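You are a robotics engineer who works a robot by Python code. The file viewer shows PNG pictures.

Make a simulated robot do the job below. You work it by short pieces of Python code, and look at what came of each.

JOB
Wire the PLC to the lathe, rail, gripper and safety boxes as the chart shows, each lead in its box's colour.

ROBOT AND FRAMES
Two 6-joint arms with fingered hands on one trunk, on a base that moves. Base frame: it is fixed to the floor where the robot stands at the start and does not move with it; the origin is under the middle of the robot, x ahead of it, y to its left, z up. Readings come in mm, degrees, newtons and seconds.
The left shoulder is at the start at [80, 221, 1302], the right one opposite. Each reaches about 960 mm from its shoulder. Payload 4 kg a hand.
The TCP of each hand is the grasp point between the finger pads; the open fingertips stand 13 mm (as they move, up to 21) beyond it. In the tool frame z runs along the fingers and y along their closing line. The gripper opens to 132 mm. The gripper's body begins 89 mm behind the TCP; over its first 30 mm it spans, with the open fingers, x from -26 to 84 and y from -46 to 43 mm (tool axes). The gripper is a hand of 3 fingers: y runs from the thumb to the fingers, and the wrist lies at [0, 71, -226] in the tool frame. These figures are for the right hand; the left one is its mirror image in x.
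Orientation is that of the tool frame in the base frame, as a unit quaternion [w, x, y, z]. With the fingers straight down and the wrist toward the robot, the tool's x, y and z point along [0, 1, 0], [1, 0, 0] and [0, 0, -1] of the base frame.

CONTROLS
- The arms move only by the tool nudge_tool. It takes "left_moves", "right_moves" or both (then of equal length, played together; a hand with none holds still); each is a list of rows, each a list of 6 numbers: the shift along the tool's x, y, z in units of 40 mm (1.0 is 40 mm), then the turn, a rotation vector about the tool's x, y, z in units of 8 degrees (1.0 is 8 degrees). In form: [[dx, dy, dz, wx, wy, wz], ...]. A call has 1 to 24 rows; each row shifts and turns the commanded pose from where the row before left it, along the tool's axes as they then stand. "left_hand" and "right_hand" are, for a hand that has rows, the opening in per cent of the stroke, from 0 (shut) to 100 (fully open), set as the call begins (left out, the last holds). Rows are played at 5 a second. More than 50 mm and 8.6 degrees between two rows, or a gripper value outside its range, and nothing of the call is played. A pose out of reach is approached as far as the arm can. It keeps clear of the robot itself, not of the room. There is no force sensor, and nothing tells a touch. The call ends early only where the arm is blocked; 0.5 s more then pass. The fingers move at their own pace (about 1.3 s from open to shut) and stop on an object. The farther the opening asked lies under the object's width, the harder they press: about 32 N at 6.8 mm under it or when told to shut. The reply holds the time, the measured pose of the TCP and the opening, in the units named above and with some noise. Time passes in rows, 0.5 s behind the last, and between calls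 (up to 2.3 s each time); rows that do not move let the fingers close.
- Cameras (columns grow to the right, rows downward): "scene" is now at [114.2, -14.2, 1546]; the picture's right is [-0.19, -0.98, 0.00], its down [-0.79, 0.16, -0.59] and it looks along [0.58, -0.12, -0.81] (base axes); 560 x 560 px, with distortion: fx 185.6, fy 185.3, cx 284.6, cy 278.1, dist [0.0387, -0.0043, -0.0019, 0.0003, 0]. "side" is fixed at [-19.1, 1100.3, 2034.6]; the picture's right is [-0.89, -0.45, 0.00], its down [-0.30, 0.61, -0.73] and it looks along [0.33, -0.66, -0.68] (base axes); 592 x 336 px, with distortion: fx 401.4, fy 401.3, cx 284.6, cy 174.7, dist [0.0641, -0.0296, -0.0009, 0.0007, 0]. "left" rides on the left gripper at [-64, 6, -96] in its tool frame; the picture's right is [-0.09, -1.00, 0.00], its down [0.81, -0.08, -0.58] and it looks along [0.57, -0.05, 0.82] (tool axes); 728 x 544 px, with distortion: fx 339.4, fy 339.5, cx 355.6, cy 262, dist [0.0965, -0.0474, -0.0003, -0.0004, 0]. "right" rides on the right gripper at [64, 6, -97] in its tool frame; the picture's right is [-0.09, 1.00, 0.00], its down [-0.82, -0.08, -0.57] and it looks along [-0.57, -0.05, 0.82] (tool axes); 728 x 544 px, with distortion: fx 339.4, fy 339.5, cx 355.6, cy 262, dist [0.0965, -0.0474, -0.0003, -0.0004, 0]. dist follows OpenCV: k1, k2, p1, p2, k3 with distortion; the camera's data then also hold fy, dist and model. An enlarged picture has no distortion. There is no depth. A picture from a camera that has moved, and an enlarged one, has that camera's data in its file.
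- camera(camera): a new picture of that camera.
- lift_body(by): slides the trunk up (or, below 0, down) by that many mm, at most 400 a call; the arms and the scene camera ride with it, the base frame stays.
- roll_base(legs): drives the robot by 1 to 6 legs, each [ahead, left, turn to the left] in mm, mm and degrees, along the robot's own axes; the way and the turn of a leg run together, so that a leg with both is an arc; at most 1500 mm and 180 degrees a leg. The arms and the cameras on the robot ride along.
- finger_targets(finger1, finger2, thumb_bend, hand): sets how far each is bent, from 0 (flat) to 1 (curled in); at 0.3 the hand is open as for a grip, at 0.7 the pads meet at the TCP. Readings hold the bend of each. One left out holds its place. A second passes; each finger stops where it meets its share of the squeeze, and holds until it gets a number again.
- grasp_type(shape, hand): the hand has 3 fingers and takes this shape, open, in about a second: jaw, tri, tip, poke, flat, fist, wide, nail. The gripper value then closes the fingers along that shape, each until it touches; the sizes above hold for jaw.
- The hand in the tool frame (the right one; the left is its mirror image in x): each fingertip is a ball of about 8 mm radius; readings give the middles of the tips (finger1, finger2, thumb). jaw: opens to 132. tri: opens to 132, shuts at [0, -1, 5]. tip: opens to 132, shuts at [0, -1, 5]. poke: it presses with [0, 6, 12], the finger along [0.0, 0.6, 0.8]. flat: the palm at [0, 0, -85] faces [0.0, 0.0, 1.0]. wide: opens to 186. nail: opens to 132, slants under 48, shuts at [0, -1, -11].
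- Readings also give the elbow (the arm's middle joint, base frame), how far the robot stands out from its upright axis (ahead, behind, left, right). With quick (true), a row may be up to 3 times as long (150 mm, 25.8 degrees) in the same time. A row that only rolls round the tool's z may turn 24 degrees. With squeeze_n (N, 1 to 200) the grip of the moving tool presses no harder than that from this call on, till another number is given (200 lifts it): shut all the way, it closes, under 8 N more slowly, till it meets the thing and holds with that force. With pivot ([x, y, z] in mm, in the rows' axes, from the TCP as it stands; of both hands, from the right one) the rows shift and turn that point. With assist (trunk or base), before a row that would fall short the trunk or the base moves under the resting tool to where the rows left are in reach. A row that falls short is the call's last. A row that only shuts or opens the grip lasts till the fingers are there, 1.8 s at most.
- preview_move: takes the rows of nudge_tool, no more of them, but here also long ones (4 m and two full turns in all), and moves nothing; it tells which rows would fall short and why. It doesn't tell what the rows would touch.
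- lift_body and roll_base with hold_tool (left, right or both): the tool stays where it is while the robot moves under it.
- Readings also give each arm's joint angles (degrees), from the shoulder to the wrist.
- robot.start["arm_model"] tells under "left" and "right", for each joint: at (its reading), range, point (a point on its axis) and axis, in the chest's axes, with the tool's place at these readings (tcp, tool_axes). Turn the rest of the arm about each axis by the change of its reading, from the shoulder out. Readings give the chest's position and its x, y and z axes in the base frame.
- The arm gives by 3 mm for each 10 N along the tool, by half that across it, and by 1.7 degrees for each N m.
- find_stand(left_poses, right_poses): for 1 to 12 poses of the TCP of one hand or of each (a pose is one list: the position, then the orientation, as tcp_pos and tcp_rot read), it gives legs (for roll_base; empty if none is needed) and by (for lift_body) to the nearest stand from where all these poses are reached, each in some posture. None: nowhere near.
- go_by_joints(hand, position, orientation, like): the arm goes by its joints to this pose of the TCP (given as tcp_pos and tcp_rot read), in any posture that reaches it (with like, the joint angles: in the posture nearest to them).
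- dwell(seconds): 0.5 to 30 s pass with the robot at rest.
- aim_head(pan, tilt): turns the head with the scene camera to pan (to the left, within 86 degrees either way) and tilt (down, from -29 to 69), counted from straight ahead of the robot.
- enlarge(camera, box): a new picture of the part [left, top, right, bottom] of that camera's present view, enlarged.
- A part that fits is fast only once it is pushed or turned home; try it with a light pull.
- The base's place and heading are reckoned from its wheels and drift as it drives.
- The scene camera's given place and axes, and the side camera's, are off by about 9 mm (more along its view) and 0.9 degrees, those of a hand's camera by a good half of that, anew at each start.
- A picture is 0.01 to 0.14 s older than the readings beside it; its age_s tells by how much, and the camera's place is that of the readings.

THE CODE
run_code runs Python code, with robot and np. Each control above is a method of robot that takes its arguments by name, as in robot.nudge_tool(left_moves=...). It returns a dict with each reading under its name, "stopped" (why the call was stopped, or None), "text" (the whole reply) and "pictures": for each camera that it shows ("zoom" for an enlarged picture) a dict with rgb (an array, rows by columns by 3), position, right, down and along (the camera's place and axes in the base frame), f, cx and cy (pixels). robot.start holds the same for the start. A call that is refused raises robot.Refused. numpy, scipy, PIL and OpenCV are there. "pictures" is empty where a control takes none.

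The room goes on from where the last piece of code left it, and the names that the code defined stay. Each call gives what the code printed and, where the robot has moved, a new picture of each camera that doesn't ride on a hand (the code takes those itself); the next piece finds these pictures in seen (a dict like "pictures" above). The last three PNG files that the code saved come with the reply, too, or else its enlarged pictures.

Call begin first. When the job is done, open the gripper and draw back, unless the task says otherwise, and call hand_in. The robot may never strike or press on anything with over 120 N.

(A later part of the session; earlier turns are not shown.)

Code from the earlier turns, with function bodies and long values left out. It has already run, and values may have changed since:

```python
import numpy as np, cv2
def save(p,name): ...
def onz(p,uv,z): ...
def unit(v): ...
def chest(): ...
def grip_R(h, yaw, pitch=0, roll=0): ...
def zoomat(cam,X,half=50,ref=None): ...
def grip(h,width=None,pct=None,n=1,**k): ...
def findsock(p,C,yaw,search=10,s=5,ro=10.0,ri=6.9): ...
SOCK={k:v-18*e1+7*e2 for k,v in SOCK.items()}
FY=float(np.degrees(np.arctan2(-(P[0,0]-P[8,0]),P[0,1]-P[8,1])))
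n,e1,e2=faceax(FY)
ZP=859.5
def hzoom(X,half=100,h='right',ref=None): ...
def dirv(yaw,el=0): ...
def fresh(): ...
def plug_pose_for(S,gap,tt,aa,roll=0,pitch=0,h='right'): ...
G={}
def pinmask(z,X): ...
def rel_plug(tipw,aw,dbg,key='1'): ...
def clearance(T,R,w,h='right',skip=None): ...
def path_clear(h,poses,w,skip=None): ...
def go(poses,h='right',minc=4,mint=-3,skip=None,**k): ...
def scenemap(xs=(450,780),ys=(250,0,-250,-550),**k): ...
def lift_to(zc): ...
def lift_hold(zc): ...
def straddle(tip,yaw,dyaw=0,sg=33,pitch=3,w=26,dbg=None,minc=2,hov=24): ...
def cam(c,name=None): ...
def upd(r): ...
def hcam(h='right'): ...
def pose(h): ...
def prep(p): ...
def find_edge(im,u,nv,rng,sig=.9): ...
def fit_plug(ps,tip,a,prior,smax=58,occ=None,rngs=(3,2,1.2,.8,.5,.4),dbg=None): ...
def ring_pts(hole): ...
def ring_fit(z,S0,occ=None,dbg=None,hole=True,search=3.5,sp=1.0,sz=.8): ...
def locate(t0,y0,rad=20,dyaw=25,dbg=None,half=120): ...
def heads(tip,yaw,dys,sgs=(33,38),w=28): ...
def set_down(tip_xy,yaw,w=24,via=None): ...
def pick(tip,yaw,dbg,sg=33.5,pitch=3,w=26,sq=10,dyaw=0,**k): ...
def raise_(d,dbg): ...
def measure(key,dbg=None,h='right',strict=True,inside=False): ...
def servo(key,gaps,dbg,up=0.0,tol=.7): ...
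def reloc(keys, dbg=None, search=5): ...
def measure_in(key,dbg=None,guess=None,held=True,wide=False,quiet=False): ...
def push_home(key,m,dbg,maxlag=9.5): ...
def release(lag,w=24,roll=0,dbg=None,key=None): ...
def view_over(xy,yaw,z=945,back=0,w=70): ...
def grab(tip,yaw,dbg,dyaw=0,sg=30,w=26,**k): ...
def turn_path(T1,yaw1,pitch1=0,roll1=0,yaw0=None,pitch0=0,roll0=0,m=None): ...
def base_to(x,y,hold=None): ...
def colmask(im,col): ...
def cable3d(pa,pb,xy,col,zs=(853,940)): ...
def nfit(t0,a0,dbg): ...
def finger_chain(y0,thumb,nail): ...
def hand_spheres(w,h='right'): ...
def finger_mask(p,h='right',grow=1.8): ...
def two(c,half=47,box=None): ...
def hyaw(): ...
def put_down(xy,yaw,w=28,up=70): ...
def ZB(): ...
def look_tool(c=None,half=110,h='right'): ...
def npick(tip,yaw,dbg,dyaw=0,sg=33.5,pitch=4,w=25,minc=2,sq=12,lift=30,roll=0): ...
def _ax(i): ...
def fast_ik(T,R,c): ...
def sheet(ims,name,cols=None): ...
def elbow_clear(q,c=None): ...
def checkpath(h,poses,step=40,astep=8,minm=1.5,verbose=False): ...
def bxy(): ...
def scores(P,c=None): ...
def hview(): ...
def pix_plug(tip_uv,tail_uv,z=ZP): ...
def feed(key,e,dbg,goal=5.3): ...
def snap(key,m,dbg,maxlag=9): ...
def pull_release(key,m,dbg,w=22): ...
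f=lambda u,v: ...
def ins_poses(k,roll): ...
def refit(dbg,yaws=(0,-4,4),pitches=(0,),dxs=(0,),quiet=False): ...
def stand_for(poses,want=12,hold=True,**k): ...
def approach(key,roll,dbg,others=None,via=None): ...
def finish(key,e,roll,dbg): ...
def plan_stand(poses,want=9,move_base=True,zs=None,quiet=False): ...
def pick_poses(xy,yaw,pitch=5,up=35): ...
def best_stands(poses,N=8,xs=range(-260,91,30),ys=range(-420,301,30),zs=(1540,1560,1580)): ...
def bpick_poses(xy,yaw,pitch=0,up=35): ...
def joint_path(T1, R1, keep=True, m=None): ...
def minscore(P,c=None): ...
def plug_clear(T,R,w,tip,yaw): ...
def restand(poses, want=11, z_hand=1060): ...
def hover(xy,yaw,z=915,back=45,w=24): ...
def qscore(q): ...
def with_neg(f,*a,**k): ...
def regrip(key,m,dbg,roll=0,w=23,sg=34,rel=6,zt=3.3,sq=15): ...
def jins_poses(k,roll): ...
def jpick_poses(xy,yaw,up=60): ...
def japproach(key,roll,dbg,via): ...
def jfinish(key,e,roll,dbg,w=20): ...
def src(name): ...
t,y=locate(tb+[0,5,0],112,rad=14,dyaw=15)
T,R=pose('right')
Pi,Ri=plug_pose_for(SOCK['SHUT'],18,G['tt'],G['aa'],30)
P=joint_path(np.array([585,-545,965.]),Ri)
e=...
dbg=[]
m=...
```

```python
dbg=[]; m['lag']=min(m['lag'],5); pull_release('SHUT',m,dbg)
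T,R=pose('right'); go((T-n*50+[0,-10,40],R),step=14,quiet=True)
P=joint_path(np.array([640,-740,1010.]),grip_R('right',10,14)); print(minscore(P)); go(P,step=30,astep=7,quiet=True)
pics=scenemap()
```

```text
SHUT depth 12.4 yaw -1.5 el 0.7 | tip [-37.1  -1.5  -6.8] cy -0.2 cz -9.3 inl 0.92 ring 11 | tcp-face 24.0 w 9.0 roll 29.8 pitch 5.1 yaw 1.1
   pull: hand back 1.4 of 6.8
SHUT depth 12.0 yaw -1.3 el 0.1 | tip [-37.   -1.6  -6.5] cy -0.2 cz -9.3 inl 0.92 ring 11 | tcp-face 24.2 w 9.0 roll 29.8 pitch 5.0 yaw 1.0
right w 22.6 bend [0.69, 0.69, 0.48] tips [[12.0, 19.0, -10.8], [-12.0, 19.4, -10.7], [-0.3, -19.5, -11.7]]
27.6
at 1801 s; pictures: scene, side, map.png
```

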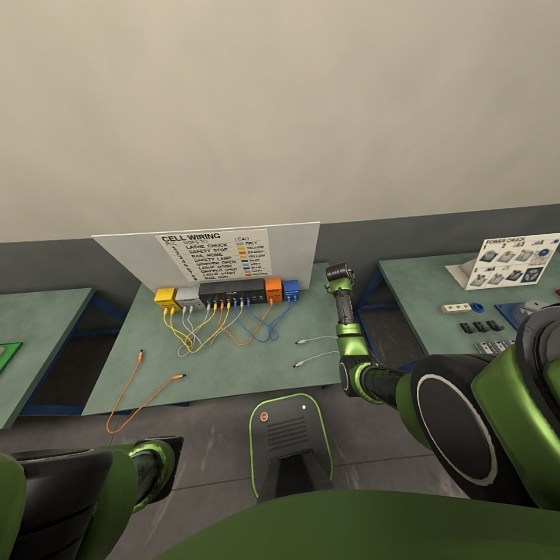

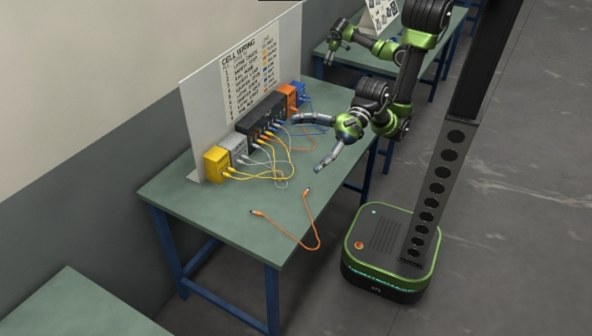

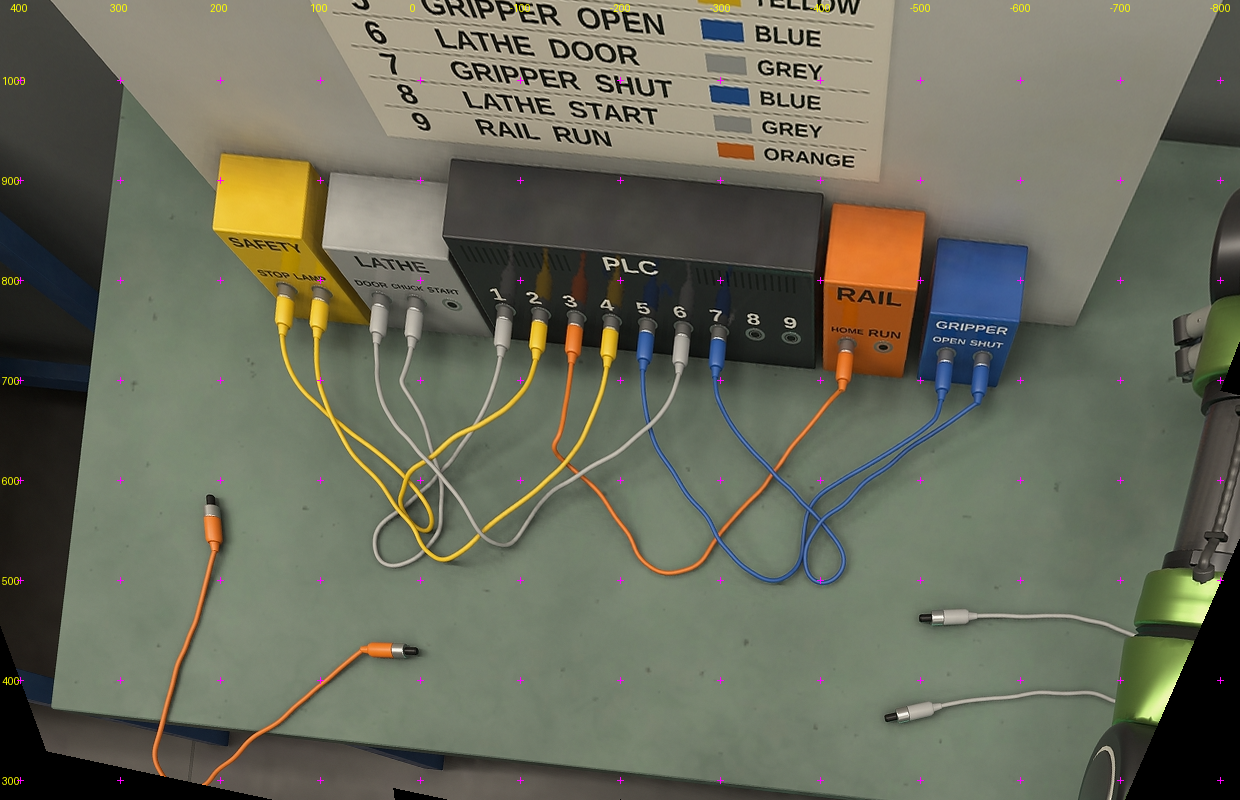

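```python
Y=np.array([462,-499.])
poses=pick_poses(Y,90,up=70)+ins_poses('8',30)
st=with_neg(restand,poses); print(bxy(),chest()[0])
hover(Y,90); save(hview(),'a.png')
t,y=locate(np.array([Y[0],Y[1],ZP]),90,rad=14,dyaw=12)
```

```text
stand [  90.  -420.  1520.    11.1]
base [67.6, -420.1, -0.3] None
[  67.5 -420. ] [  70.2 -418.4 1521.1]
min score 7.3
plug [ 460.  -501.4  858.5] yaw 93.3 sc 1.69 inl 0.92 gap 243.6
at 1810 s; pictures: scene, side, a.png
```

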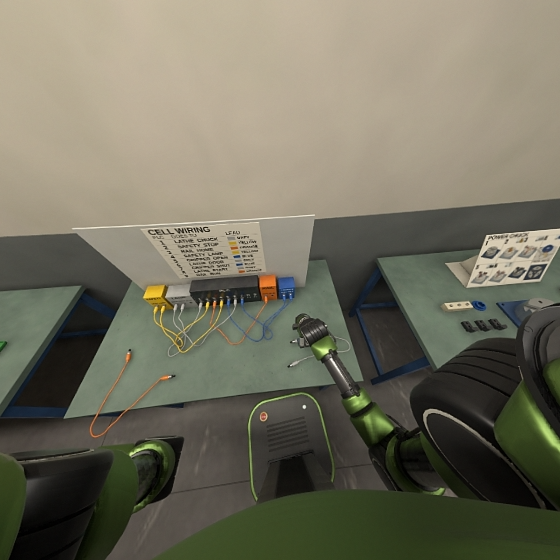

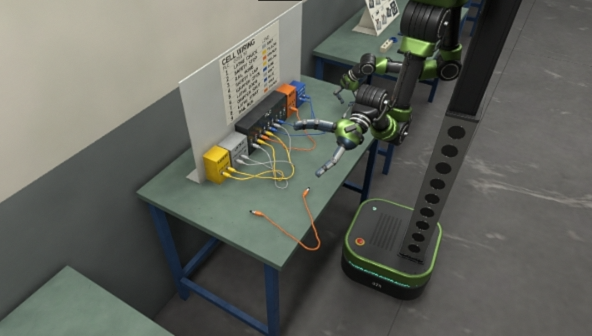

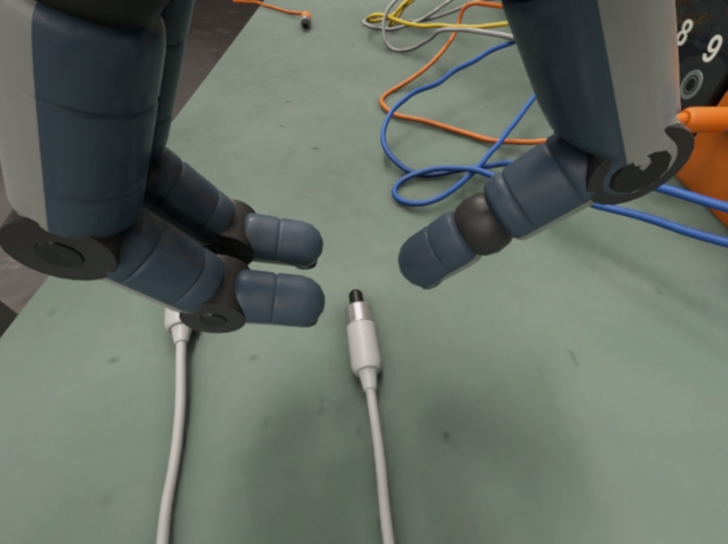

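```python
dbg=[]
npick(t,y,dbg,sg=34,pitch=4.5,sq=13,w=23)
T,R=pose('right'); go([(T+[10,10,70],R)],step=20,quiet=True)
P=joint_path(np.array([540,-420,1000.]),grip_R('right',25,12,10)); print(minscore(P)); go(P,step=20,astep=7,quiet=True)
Pi,Ri=plug_pose_for(SOCK['8'],18,G['tt'],G['aa'],30)
P=joint_path(np.array([595,-335,965.]),Ri); print(minscore(P)); go(P,step=18,astep=6,quiet=True)
refit(dbg); print(minscore(ins_poses('8',30)))
sheet([dbg[-1],zoomat('scene',[480,-480,880],55)],'a.png')
```

```text
in hand: tip [-33.7  -0.5  -7.3] axis [-0.6 -9.2] yaw 0.0 pitch 3.1 inl 0.91 w 10.6
12.7
12.0
in hand: tip [-33.6  -0.2  -7.1] axis [-0.6 -9.1] yaw 0.6 pitch 3.5 inl 1.00 w 10.7
5.8
at 1827 s; pictures: scene, side, a.png
```

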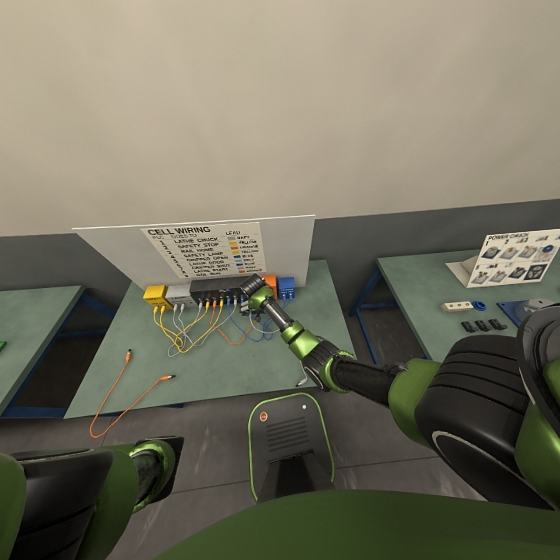

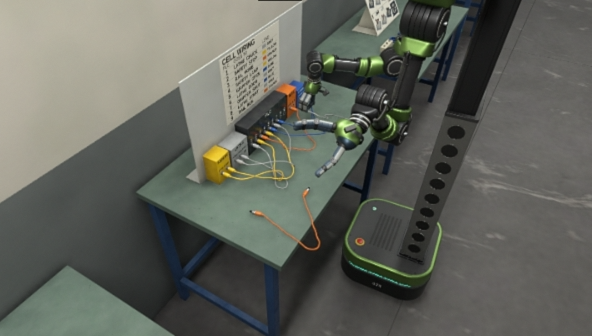

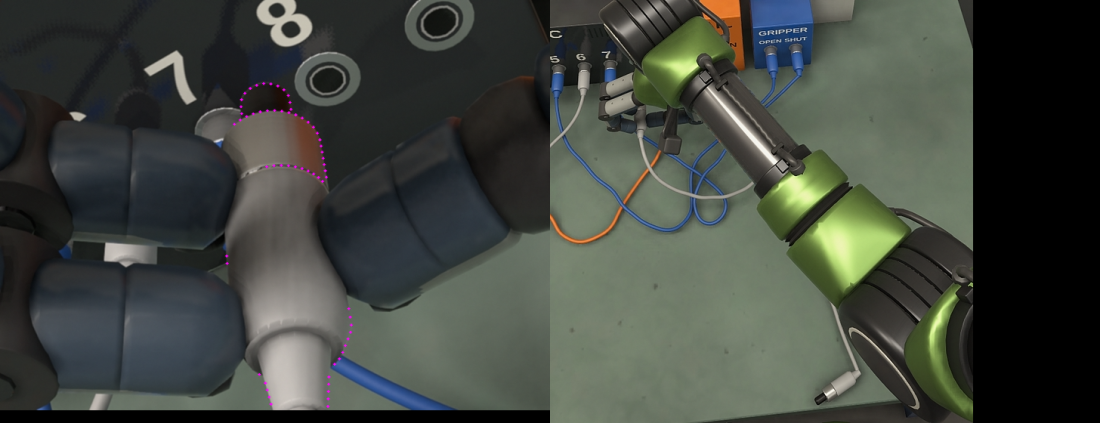

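```python
dbg=[]
go((np.array([620,-337,955.]),Ri),step=15,quiet=True)
stand_for(ins_poses('8',30)+[pose('right')]); print(bxy(),chest()[0])
try: e=approach('8',30,dbg)
finally: sheet(dbg[-3:]+[zoomat('scene',[400,-480,860],45)],'a.png',2)
```

```text
stand [  90.  -390.  1521.2   14. ]
base [67.4, -387.3, -0.1] None
[  67.4 -387.3] [  70.  -388.1 1522. ]
in hand: tip [-33.4  -0.2  -7.4] axis [-0.6 -9.1] yaw 0.7 pitch 3.0 inl 0.92 w 10.7
coarse 8 0.88 [ 0.5 -0.8]
coarse 9 0.87 [ 0.2 -0.4]
reloc 8 [ 1.9 -0.1 -0.3] 81 81
reloc 9 [ 1.  -0.2 -0.3] 81 81
in hand: tip [-33.5  -0.1  -7.1] axis [-0.6 -9.1] yaw 0.8 pitch 3.4 inl 0.94 w 10.7
8 gap 18.9 right -0.2 up -0.5 | yaw -0.2 el -0.2 | tip [-33.5  -0.3  -7.1] cz -9.1 inl 0.97 ring 81/81 jump 1.7 w 10.7
8 gap 7.5 right 0.5 up -1.6 | yaw -0.7 el 0.3 | tip [-33.3  -0.1  -7.5] cz -9.2 inl 0.97 ring 59/59 jump 2.1 w 9.9
8 gap 2.2 right 0.4 up -1.1 | yaw -0.3 el 0.2 | tip [-33.4  -0.   -7.3] cz -9.1 inl 0.92 ring 52/52 jump 1.3 w 10.0
at 1837 s; pictures: scene, side, a.png
```

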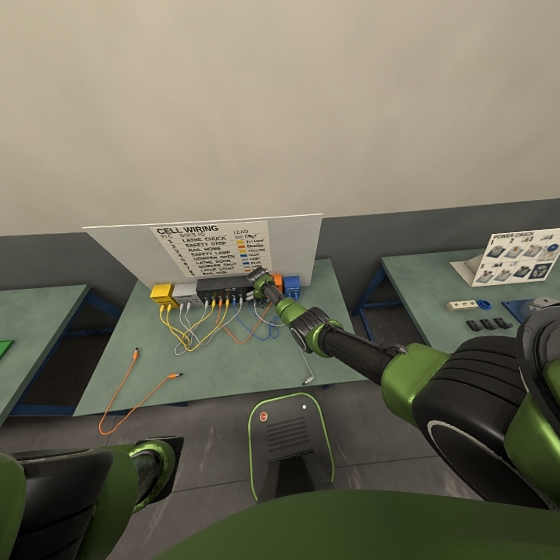

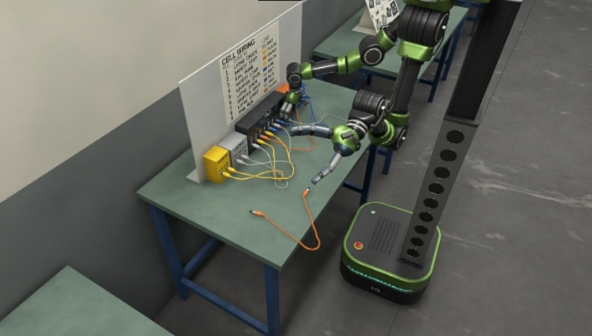

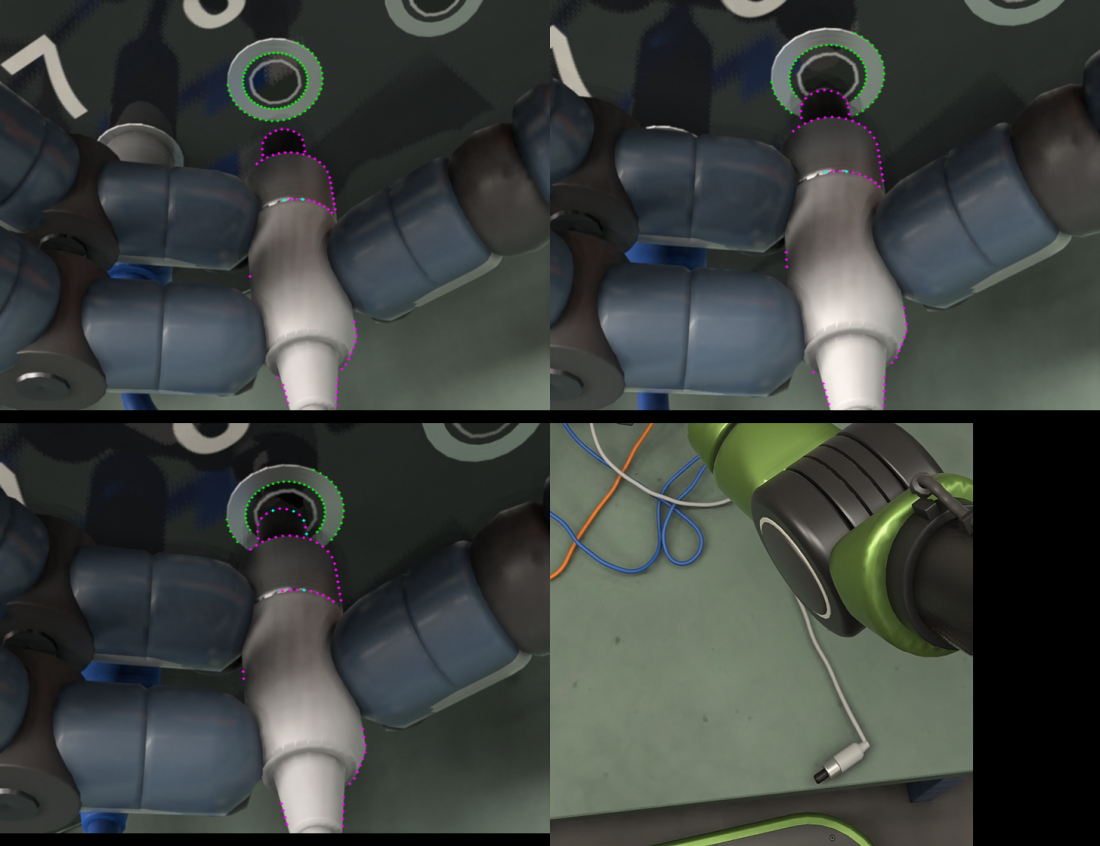

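```python
dbg=[]
try:
    m=finish('8',e,30,dbg); print(m)
finally:
    sheet(dbg[-4:],'a.png',2)
```

```text
8 depth 0.9 yaw 0.0 el -2.0 | tip [-33.   -0.5  -6.1] cy -0.5 cz -9.1 inl 0.83 ring 37 | tcp-face 31.6 w 10.0 roll 29.8 pitch 3.5 yaw -1.0
   cmd 4.7 lag 1.7 slip 0.4 rot 2.2
8 depth 3.3 yaw -0.1 el -1.5 | tip [-32.9  -0.5  -6.3] cy -0.5 cz -9.0 inl 0.85 ring 32 | tcp-face 29.1 w 10.0 roll 29.9 pitch 3.4 yaw -0.9
   cmd 7.7 lag 2.2 slip 0.5 rot 1.7
8 depth 6.0 yaw -0.3 el 0.2 | tip [-33.   -0.   -7.3] cy -0.4 cz -9.1 inl 0.90 ring 22 | tcp-face 26.5 w 10.0 roll 29.7 pitch 3.5 yaw -0.9
   cmd 9.7 lag 0.6 slip 0.3 rot 0.1
right w 21.7 bend [0.69, 0.69, 0.48] tips [[12.0, 19.3, -10.6], [-11.8, 19.3, -11.3], [-0.1, -20.0, -12.0]]
8 depth 6.1 yaw 0.7 el 0.3 | tip [-32.   -0.6  -6.5] cy -1.5 cz -8.5 inl 0.90 ring 24 | tcp-face 25.4 w 21.8 roll 29.8 pitch 3.5 yaw -0.9
8 depth 6.2 yaw 0.7 el 0.6 | tip [-35.1  -0.1  -8.1] cy -0.1 cz -11.8 inl 0.88 ring 15 | tcp-face 27.8 w 22.1 roll 30.2 pitch 6.2 yaw 0.8
right w 11.6 bend [0.73, 0.73, 0.53] tips [[12.5, 13.3, -11.1], [-12.3, 13.2, -12.0], [-0.1, -12.9, -14.2]]
8 depth 6.8 yaw 0.3 el -1.5 | tip [-35.8  -0.6  -7.6] cy 0.3 cz -12.4 inl 0.81 ring 17 | tcp-face 27.9 w 11.6 roll 30.3 pitch 6.2 yaw 0.9
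8 depth 7.0 yaw 0.3 el -1.4 | tip [-35.9  -0.6  -7.6] cy 0.2 cz -12.4 inl 0.89 ring 17 | tcp-face 27.9 w 11.5 roll 30.3 pitch 6.2 yaw 0.9
8 depth 6.9 yaw 0.1 el 0.1 | tip [-36.6  -0.4  -6.8] cy 0.2 cz -11.5 inl 0.86 ring 14 | tcp-face 28.5 w 11.2 roll 30.5 pitch 7.3 yaw 1.2
8 depth 6.9 yaw 0.0 el 1.0 | tip [-36.3  -0.3  -7.3] cy 0.2 cz -11.5 inl 0.84 ring 18 | tcp-face 28.1 w 11.2 roll 30.3 pitch 7.4 yaw 1.3
   cmd 2.5 lag 2.0 slip 0.3
8 depth 7.4 yaw 0.4 el 1.3 | tip [-35.9   0.   -7.8] cy 0.1 cz -11.9 inl 0.86 ring 14 | tcp-face 27.2 w 11.1 roll 30.2 pitch 7.4 yaw 1.2
   cmd 5.0 lag 4.0 slip 0.7
8 depth 8.3 yaw 0.5 el 0.8 | tip [-35.   -0.1  -8.4] cy 0.1 cz -12.7 inl 0.93 ring 11 | tcp-face 25.4 w 11.1 roll 30.3 pitch 7.4 yaw 1.3
   cmd 7.5 lag 4.9 slip 1.6
8 depth 12.2 yaw -0.0 el 1.4 | tip [-35.8  -0.3  -7.9] cy 0.1 cz -11.8 inl 0.89 ring 11 | tcp-face 22.3 w 11.2 roll 30.2 pitch 7.4 yaw 1.3
   cmd 10.0 lag 3.2 slip 0.8
8 depth 11.3 yaw 0.9 el -1.0 | tip [-34.6  -0.5  -7.4] cy 0.1 cz -12.7 inl 0.79 ring 11 | tcp-face 22.1 w 11.2 roll 30.2 pitch 7.4 yaw 1.2
   cmd 11.5 lag 4.7 slip 2.0
{'dep': np.float64(11.27743629780912), 'tip': array([ 731.1, -333.6,  902.3]), 'a': array([ 1. , -0.1, -0. ]), 'S': array([ 719.9, -332.8,  902.6]), 'inl': 0.7941176470588235, 'c': array([  0. ,   0.1, -12.7]), 'tf': np.float64(22.07847826819665), 'g': 11, 'lag': np.float64(4.654393452866586), 'home': True}
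at 1851 s; pictures: scene, side, a.png
```

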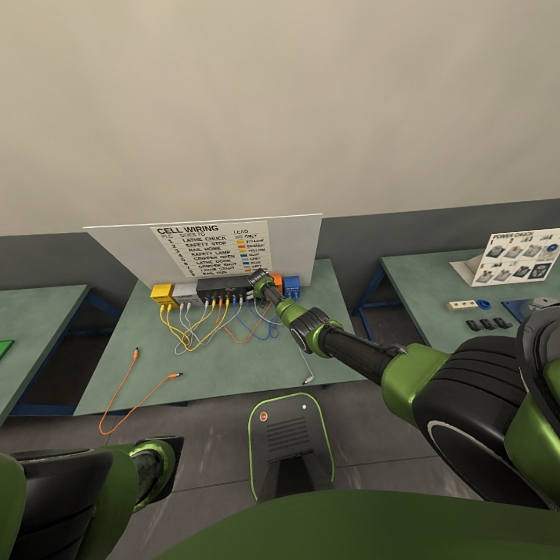

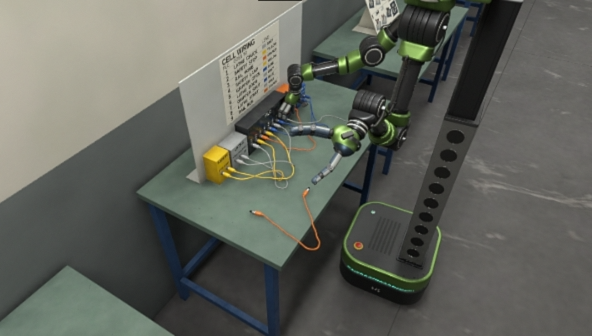

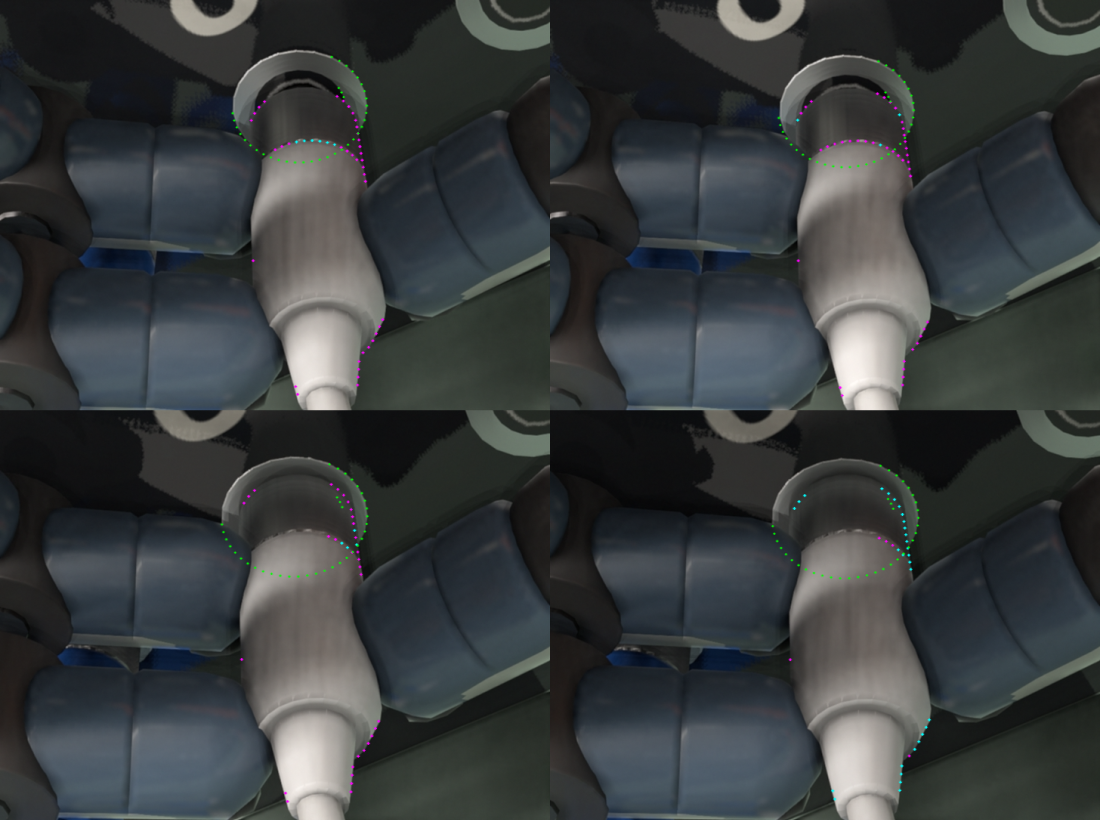

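```python
dbg=[]; m['lag']=min(m['lag'],5); pull_release('8',m,dbg)
T,R=pose('right'); go((T-n*50+[0,-10,40],R),step=14,quiet=True)
P=joint_path(np.array([640,-740,1010.]),grip_R('right',10,14)); print(minscore(P)); go(P,step=35,astep=7,quiet=True)
pics=scenemap(xr=(220,900),yr=(-820,200))
```

```text
8 depth 12.2 yaw -0.4 el 0.8 | tip [-36.8  -0.9  -6.5] cy -0.2 cz -10.8 inl 0.63 ring 11 | tcp-face 23.5 w 10.3 roll 30.3 pitch 7.6 yaw 1.1
   pull: hand back 1.7 of 6.7
8 depth 12.5 yaw -0.2 el 1.7 | tip [-36.8  -0.6  -6.9] cy -0.3 cz -10.6 inl 0.71 ring 10 | tcp-face 23.1 w 10.3 roll 30.2 pitch 7.5 yaw 1.2
right w 21.6 bend [0.7, 0.69, 0.48] tips [[12.4, 17.8, -10.8], [-12.0, 17.5, -11.0], [0.2, -19.7, -12.3]]
19.2
at 1862 s; pictures: scene, side, map.png
```

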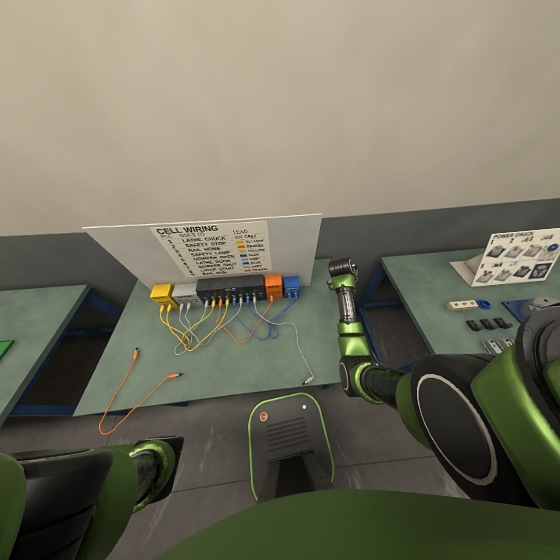

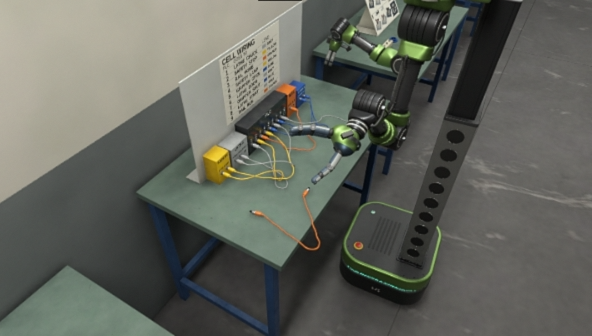

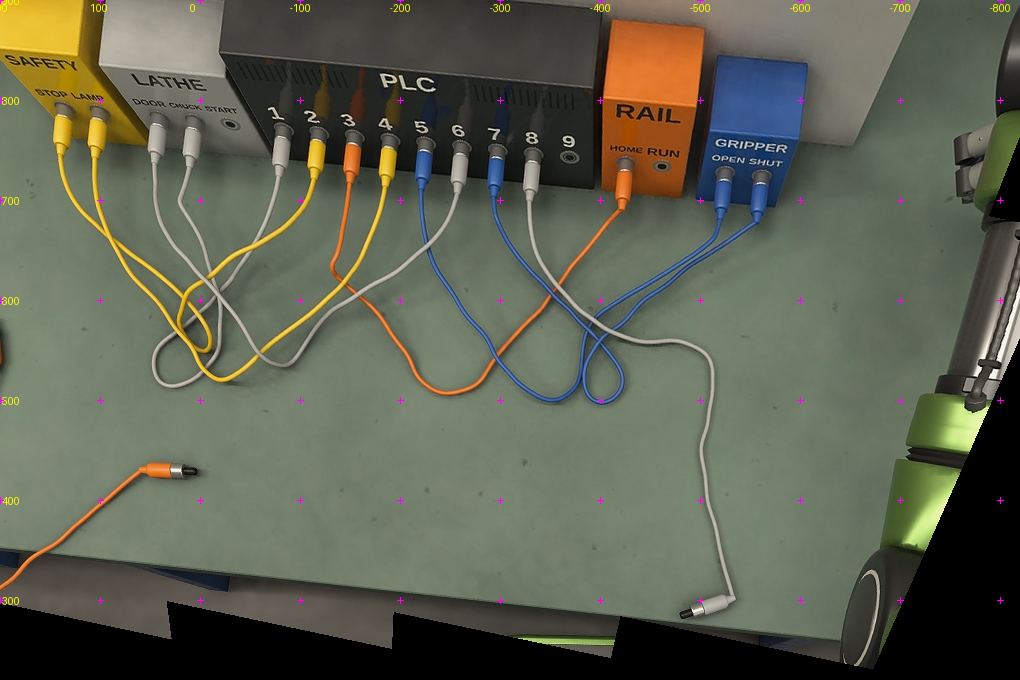

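```python
for yw in (0,20,40,60):
    tip=np.array([420,-125.])+dirv(yw)[:2]*34
    print(yw,end=' '); with_neg(plan_stand,jpick_poses(tip,yw)+jins_poses('START',16),want=14)
X=np.array([286,-480.])
poses=pick_poses(X,108,up=70)+pick_poses([452,-113],20,up=60)
st=with_neg(plan_stand,poses); with_neg(scores,poses,[st[0]+1,st[1],st[2]])
```

```text
0 stand [  67.4  150.  1520.    14. ]
20 stand [  67.4  150.  1520.    14. ]
40 stand [  67.4  150.  1520.    14. ]
60 stand [  67.4  150.  1521.8   13.6]
stand [  67.4 -387.3 1480.     1.9]
[ 297. -513.  849.] (array([ -31.,  -42.,    0.,  121.,   -8.,  -39., -161.]), np.float64(6.5), 240)
[ 297. -513.  919.] (array([ -31.,  -44.,    0.,  134.,   -6.,  -50., -162.]), np.float64(5.3), 285)
[ 419. -125.  849.] (array([-67.,  44.,   0.,  23., -29., -96., -37.]), np.float64(2.3), 222)
[ 419. -125.  909.] (array([ -67.,   36.,    0.,   48.,  -31., -111.,  -46.]), np.float64(4.3), 249)
at 1862 s; pictures: none, as the robot has not moved
```

```python
st=with_neg(restand,pick_poses(X,108,up=70)+[(np.array([430,-350,960.]),grip_R('right',70,8))]); print(bxy(),chest()[0])
hover(X,108); save(hview(),'a.png')
t,y=locate(np.array([X[0],X[1],ZP]),108,rad=14,dyaw=12)
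```

```text
stand [  40.  -420.  1580.    10.3]
base [37.6, -423.6, -0.4] None
[  37.6 -423.5] [  39.8 -421.3 1578.8]
min score 7.4
plug [ 280.  -486.9  858.7] yaw 109.9 sc 1.61 inl 0.89 gap 425.6
at 1873 s; pictures: scene, side, a.png
```

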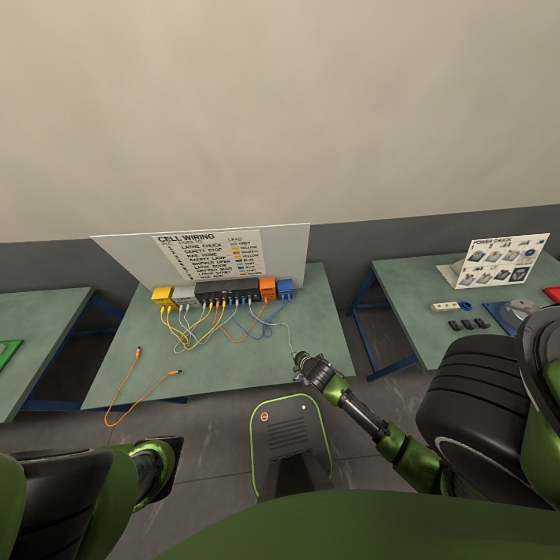

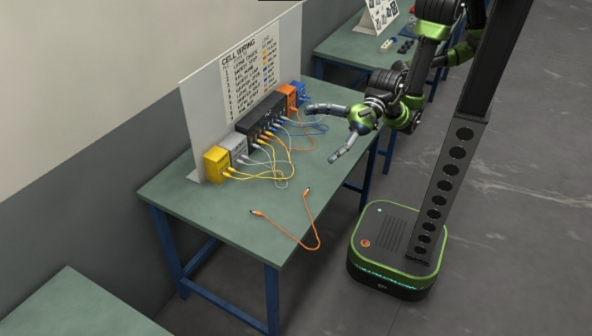

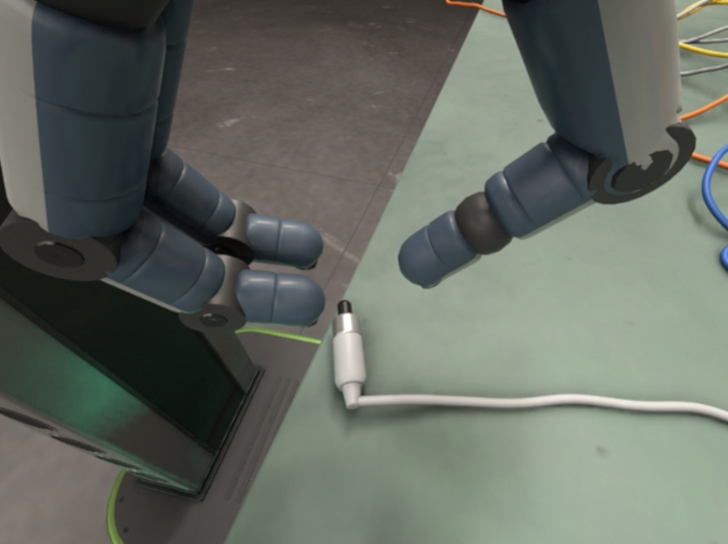

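```python
p=hcam(); H,W=p['rgb'].shape[:2]; f=lambda uv:onz(p,(W-1-uv[0],H-1-uv[1]),852)
E1,E2=f((369,240)),f((272,445)); print(E1,E2)
d=unit(E1-E2); nn=np.array([d[1],-d[0],0])
left=dirv(y+90)
for s in (22,34,46):
    for off in (0,11.5,19):
        q=t-dirv(y)*s+left*off; print(s,off,round((q-E1)@nn,1),end=' | ')
    print()
```

```text
[ 281.  -428.1  852. ] [ 269.3 -562.   852. ]
22 0 13.4 | 22 11.5 3.0 | 22 19 -3.8 | 
34 0 18.5 | 34 11.5 8.0 | 34 19 1.2 | 
46 0 23.5 | 46 11.5 13.1 | 46 19 6.3 |
at 1873 s; pictures: none, as the robot has not moved
```

```python
dbg=[]
try:
    npick(t,y,dbg,sg=34,pitch=4.5,sq=13,w=22)
    T,R=pose('right'); go([(T+[40,25,50],R)],step=15,quiet=True)
finally:
    sheet(dbg[-1:]+[hview()],'a.png')
```

```text
in hand: tip [-34.4  -0.8  -6.7] axis [-0.3 -8.9] yaw -0.9 pitch 3.7 inl 0.96 w 10.1
at 1883 s; pictures: scene, side, a.png
```

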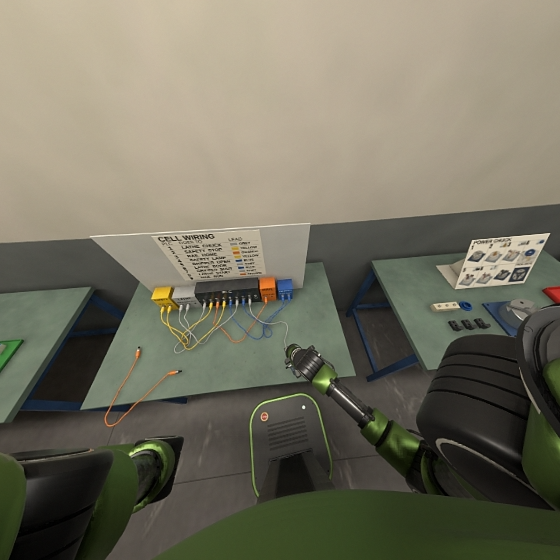

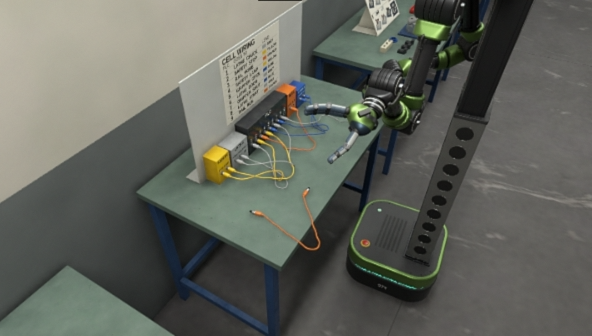

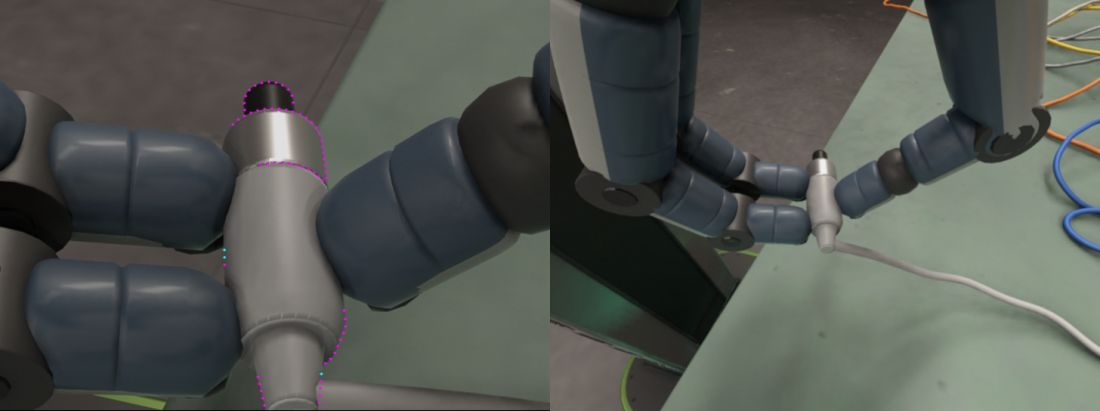

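```python
P=joint_path(np.array([450,-360,1070.]),grip_R('right',70,16)); print(minscore(P)); go(P,step=22,astep=7,quiet=True)
poses=[pose('right'),(np.array([420,-280,940.]),grip_R('right',65,6))]+pick_poses([440,-97],55,up=60)
stand_for(poses); print(bxy(),chest()[0],pose('right')[0])
P=joint_path(np.array([420,-260,940.]),grip_R('right',65,6)); print(minscore(P)); go(P,step=22,astep=7,quiet=True)
P=joint_path(np.array([420,-150,900.]),grip_R('right',55,5)); print(minscore(P)); go(P,step=18,astep=7,quiet=True)
sheet([zoomat('scene',[520,-250,870],55),hview()],'a.png')
```

```text
12.3
stand [  10. -300. 1560.   12.]
base [11.3, -299.4, -0.3] None
[  11.3 -299.4] [  11.1 -296.4 1560.9] [ 447.3 -362.  1072.2]
17.4
21.4
at 1896 s; pictures: scene, side, a.png
```

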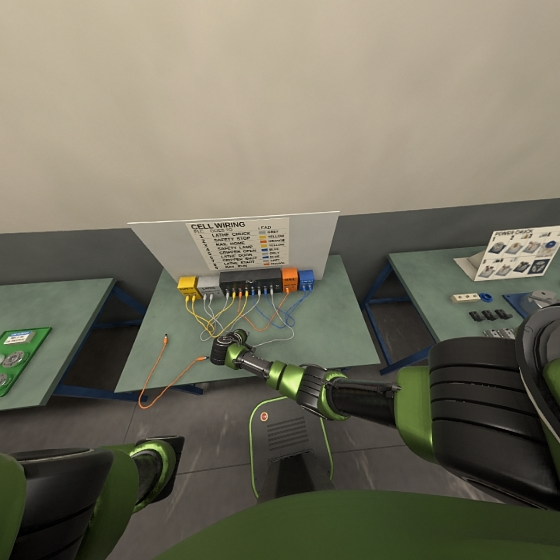

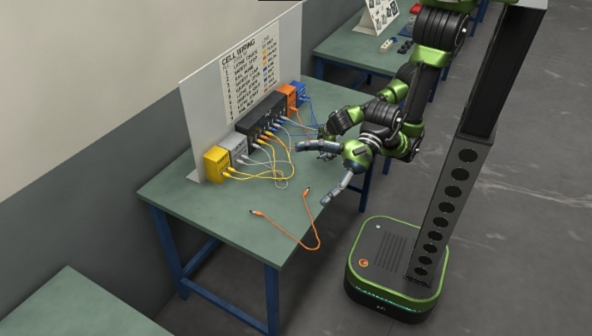

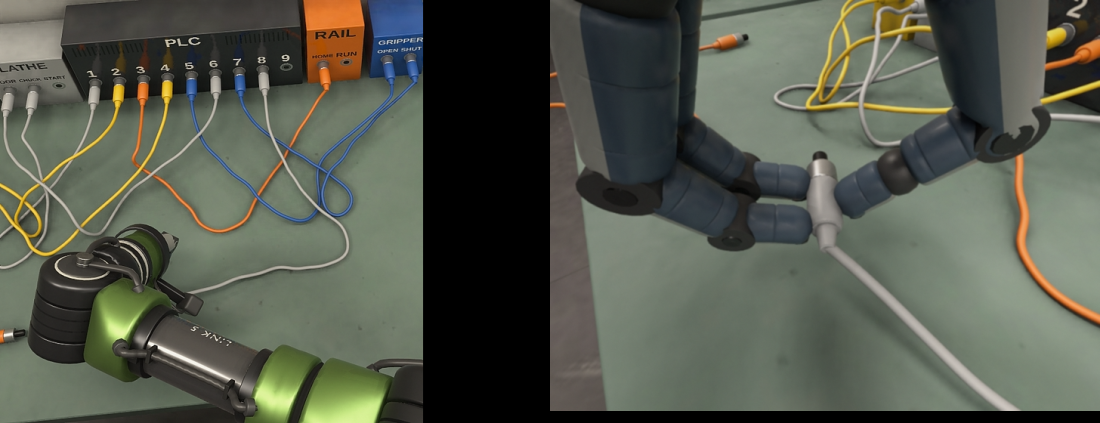

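```python
put_down(np.array([432,-122.]),50,w=24,up=70)
tX,yX=locate(np.array([432,-122,ZP])+dirv(50)*34,50,rad=14,dyaw=25)
save(hview(),'a.png')
T,R=pose('right'); go((T+[0,0,45],grip_R('right',45,10)),step=20,quiet=True)
upd(robot.grasp_type(shape='jaw',hand='right')); grip('right',24)
st=with_neg(restand,jpick_poses(tX[:2],yX)+jins_poses('START',16),want=13); print(bxy(),chest()[0])
for T,R in jins_poses('START',16): print(T.round(), clearance(T,R,20.5))
```

```text
right w 24.2 bend [0.69, 0.69, 0.48] tips [[12.5, 18.9, -11.5], [-12.4, 19.9, -10.4], [0.4, -20.9, -11.7]]
plug [454.8 -96.8 859.4] yaw 49.3 sc 1.69 inl 0.94 gap 281.1
right w 24.6 bend [0.64, 0.64, 0.63] tips [[11.3, 17.3, 4.0], [-11.3, 19.1, 4.0], [-0.2, -18.1, 2.9]]
stand [  66.   120.  1520.    13.1]
base [60.8, 117.3, -0.6] None
[ 60.8 117.2] [  61.3  119.7 1520.9]
[690. -34. 906.] {'box': 26.365470799994668, 'board': 66.13747519662232, 'table': 36.69677073527453, 'plug': 2.5439111276305812}
[720. -36. 906.] {'box': -3.634529200005332, 'board': 36.13747519662232, 'table': 36.69677073527453, 'plug': 1.7676505500937605}
[630. -29. 926.] {'box': 87.69080228946939, 'board': 126.13747519662235, 'table': 56.69677073527453, 'plug': 42.021598820099676}
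[708. -46. 945.] {'box': 11.49724141541455, 'board': 47.33693556084913, 'table': 75.12994753285739, 'plug': 25.96460217348143}
at 1916 s; pictures: scene, side, a.png
```

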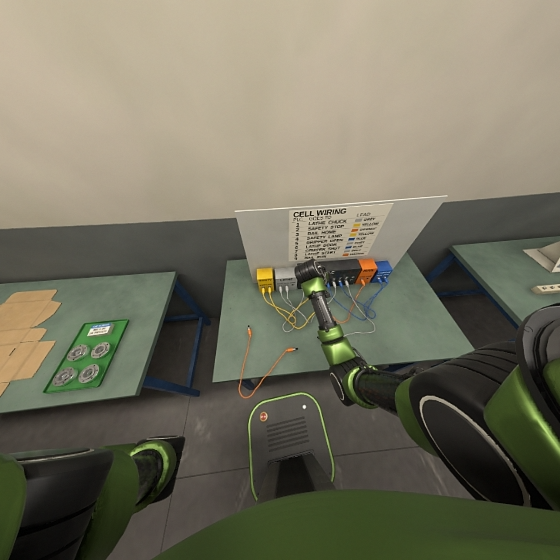

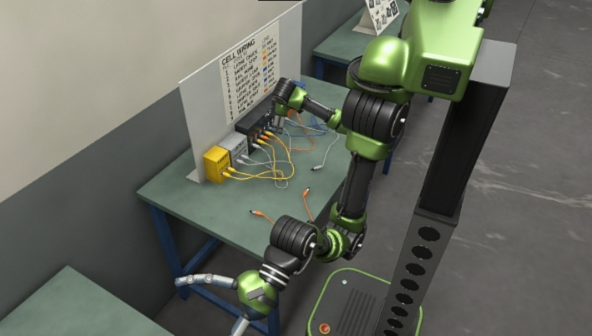

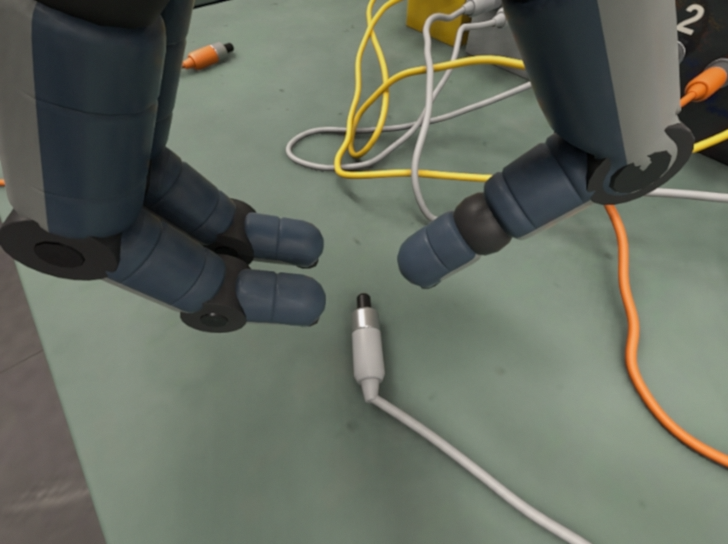

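```python
dbg=[]
T0,R0=jins_poses('START',16)[0]
Tv=T0-n*30+[0,0,22]
P=joint_path(Tv-n*30+[0,0,30],R0)+[(Tv,R0)]; print(minscore(P)); go(P,step=25,astep=7,hand=20.5/1.32,quiet=True); fresh()
p=hzoom(SOCK['START'],170); dbg.append(p['rgb'][::-1,::-1])
X_,sc,_,xy=findsock(p,SOCK['START'],FY,14); print(sc,xy,SOCK['START'])
sheet(dbg,'a.png')
```

```text
12.0
0.5084354877471924 (np.float64(4.636809414625169), np.float64(-1.8107716709375374)) [742.1 -36.8 901.8]
at 1918 s; pictures: scene, side, a.png
```

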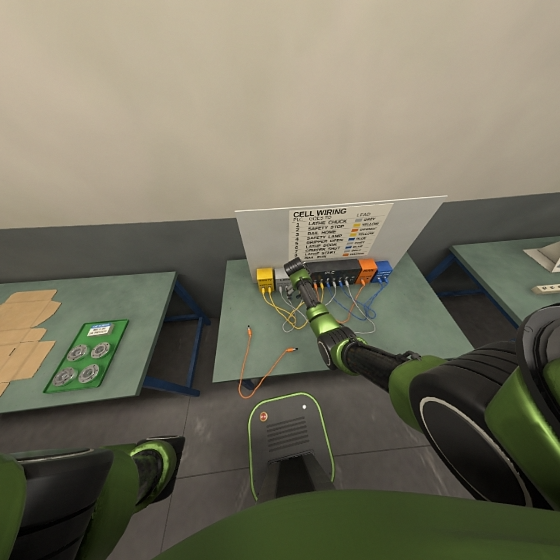

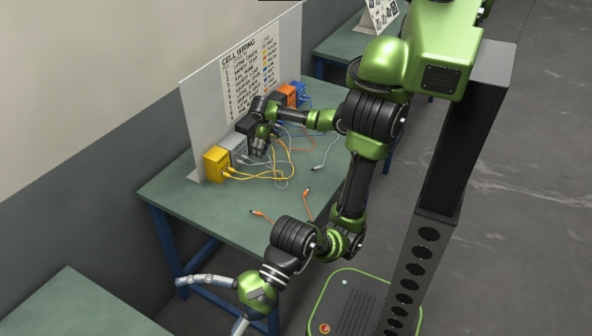

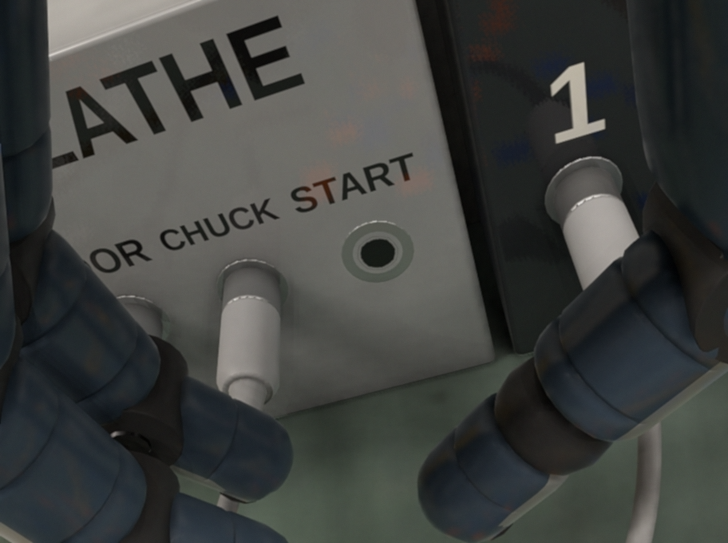

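```python
def row_shift(key,p,xy):
    o=np.array(p['position']); X=SOCK[key]+xy[0]*e1+xy[1]*e2; X=o+(X-o)*(SOCK[key][2]-o[2])/(X[2]-o[2]); d=X-SOCK[key]; print('shift',d)
    assert np.linalg.norm(d)<20
    for k in SOCK: SOCK[k]=SOCK[k]+d
row_shift('START',p,xy)
dbg=[]; reloc(['START'],dbg,4)
T0,R0=jins_poses('START',16)[0]; go((T0-n*12+[0,0,12],R0),step=10,minc=2,quiet=True); fresh()
reloc(['START'],dbg,4); reloc(['START'],dbg,3); print(SOCK['START'])
sheet(dbg[-2:],'a.png')
```

```text
shift [ 2.1 -4.5  0. ]
reloc START [ 1.6  0.1 -0.7] 116 129
reloc START [ 0.3 -2.3 -0.4] 117 129
reloc START [ 0.   0.  -0.5] 117 129
[746.1 -43.4 901.8]
at 1920 s; pictures: scene, side, a.png
```

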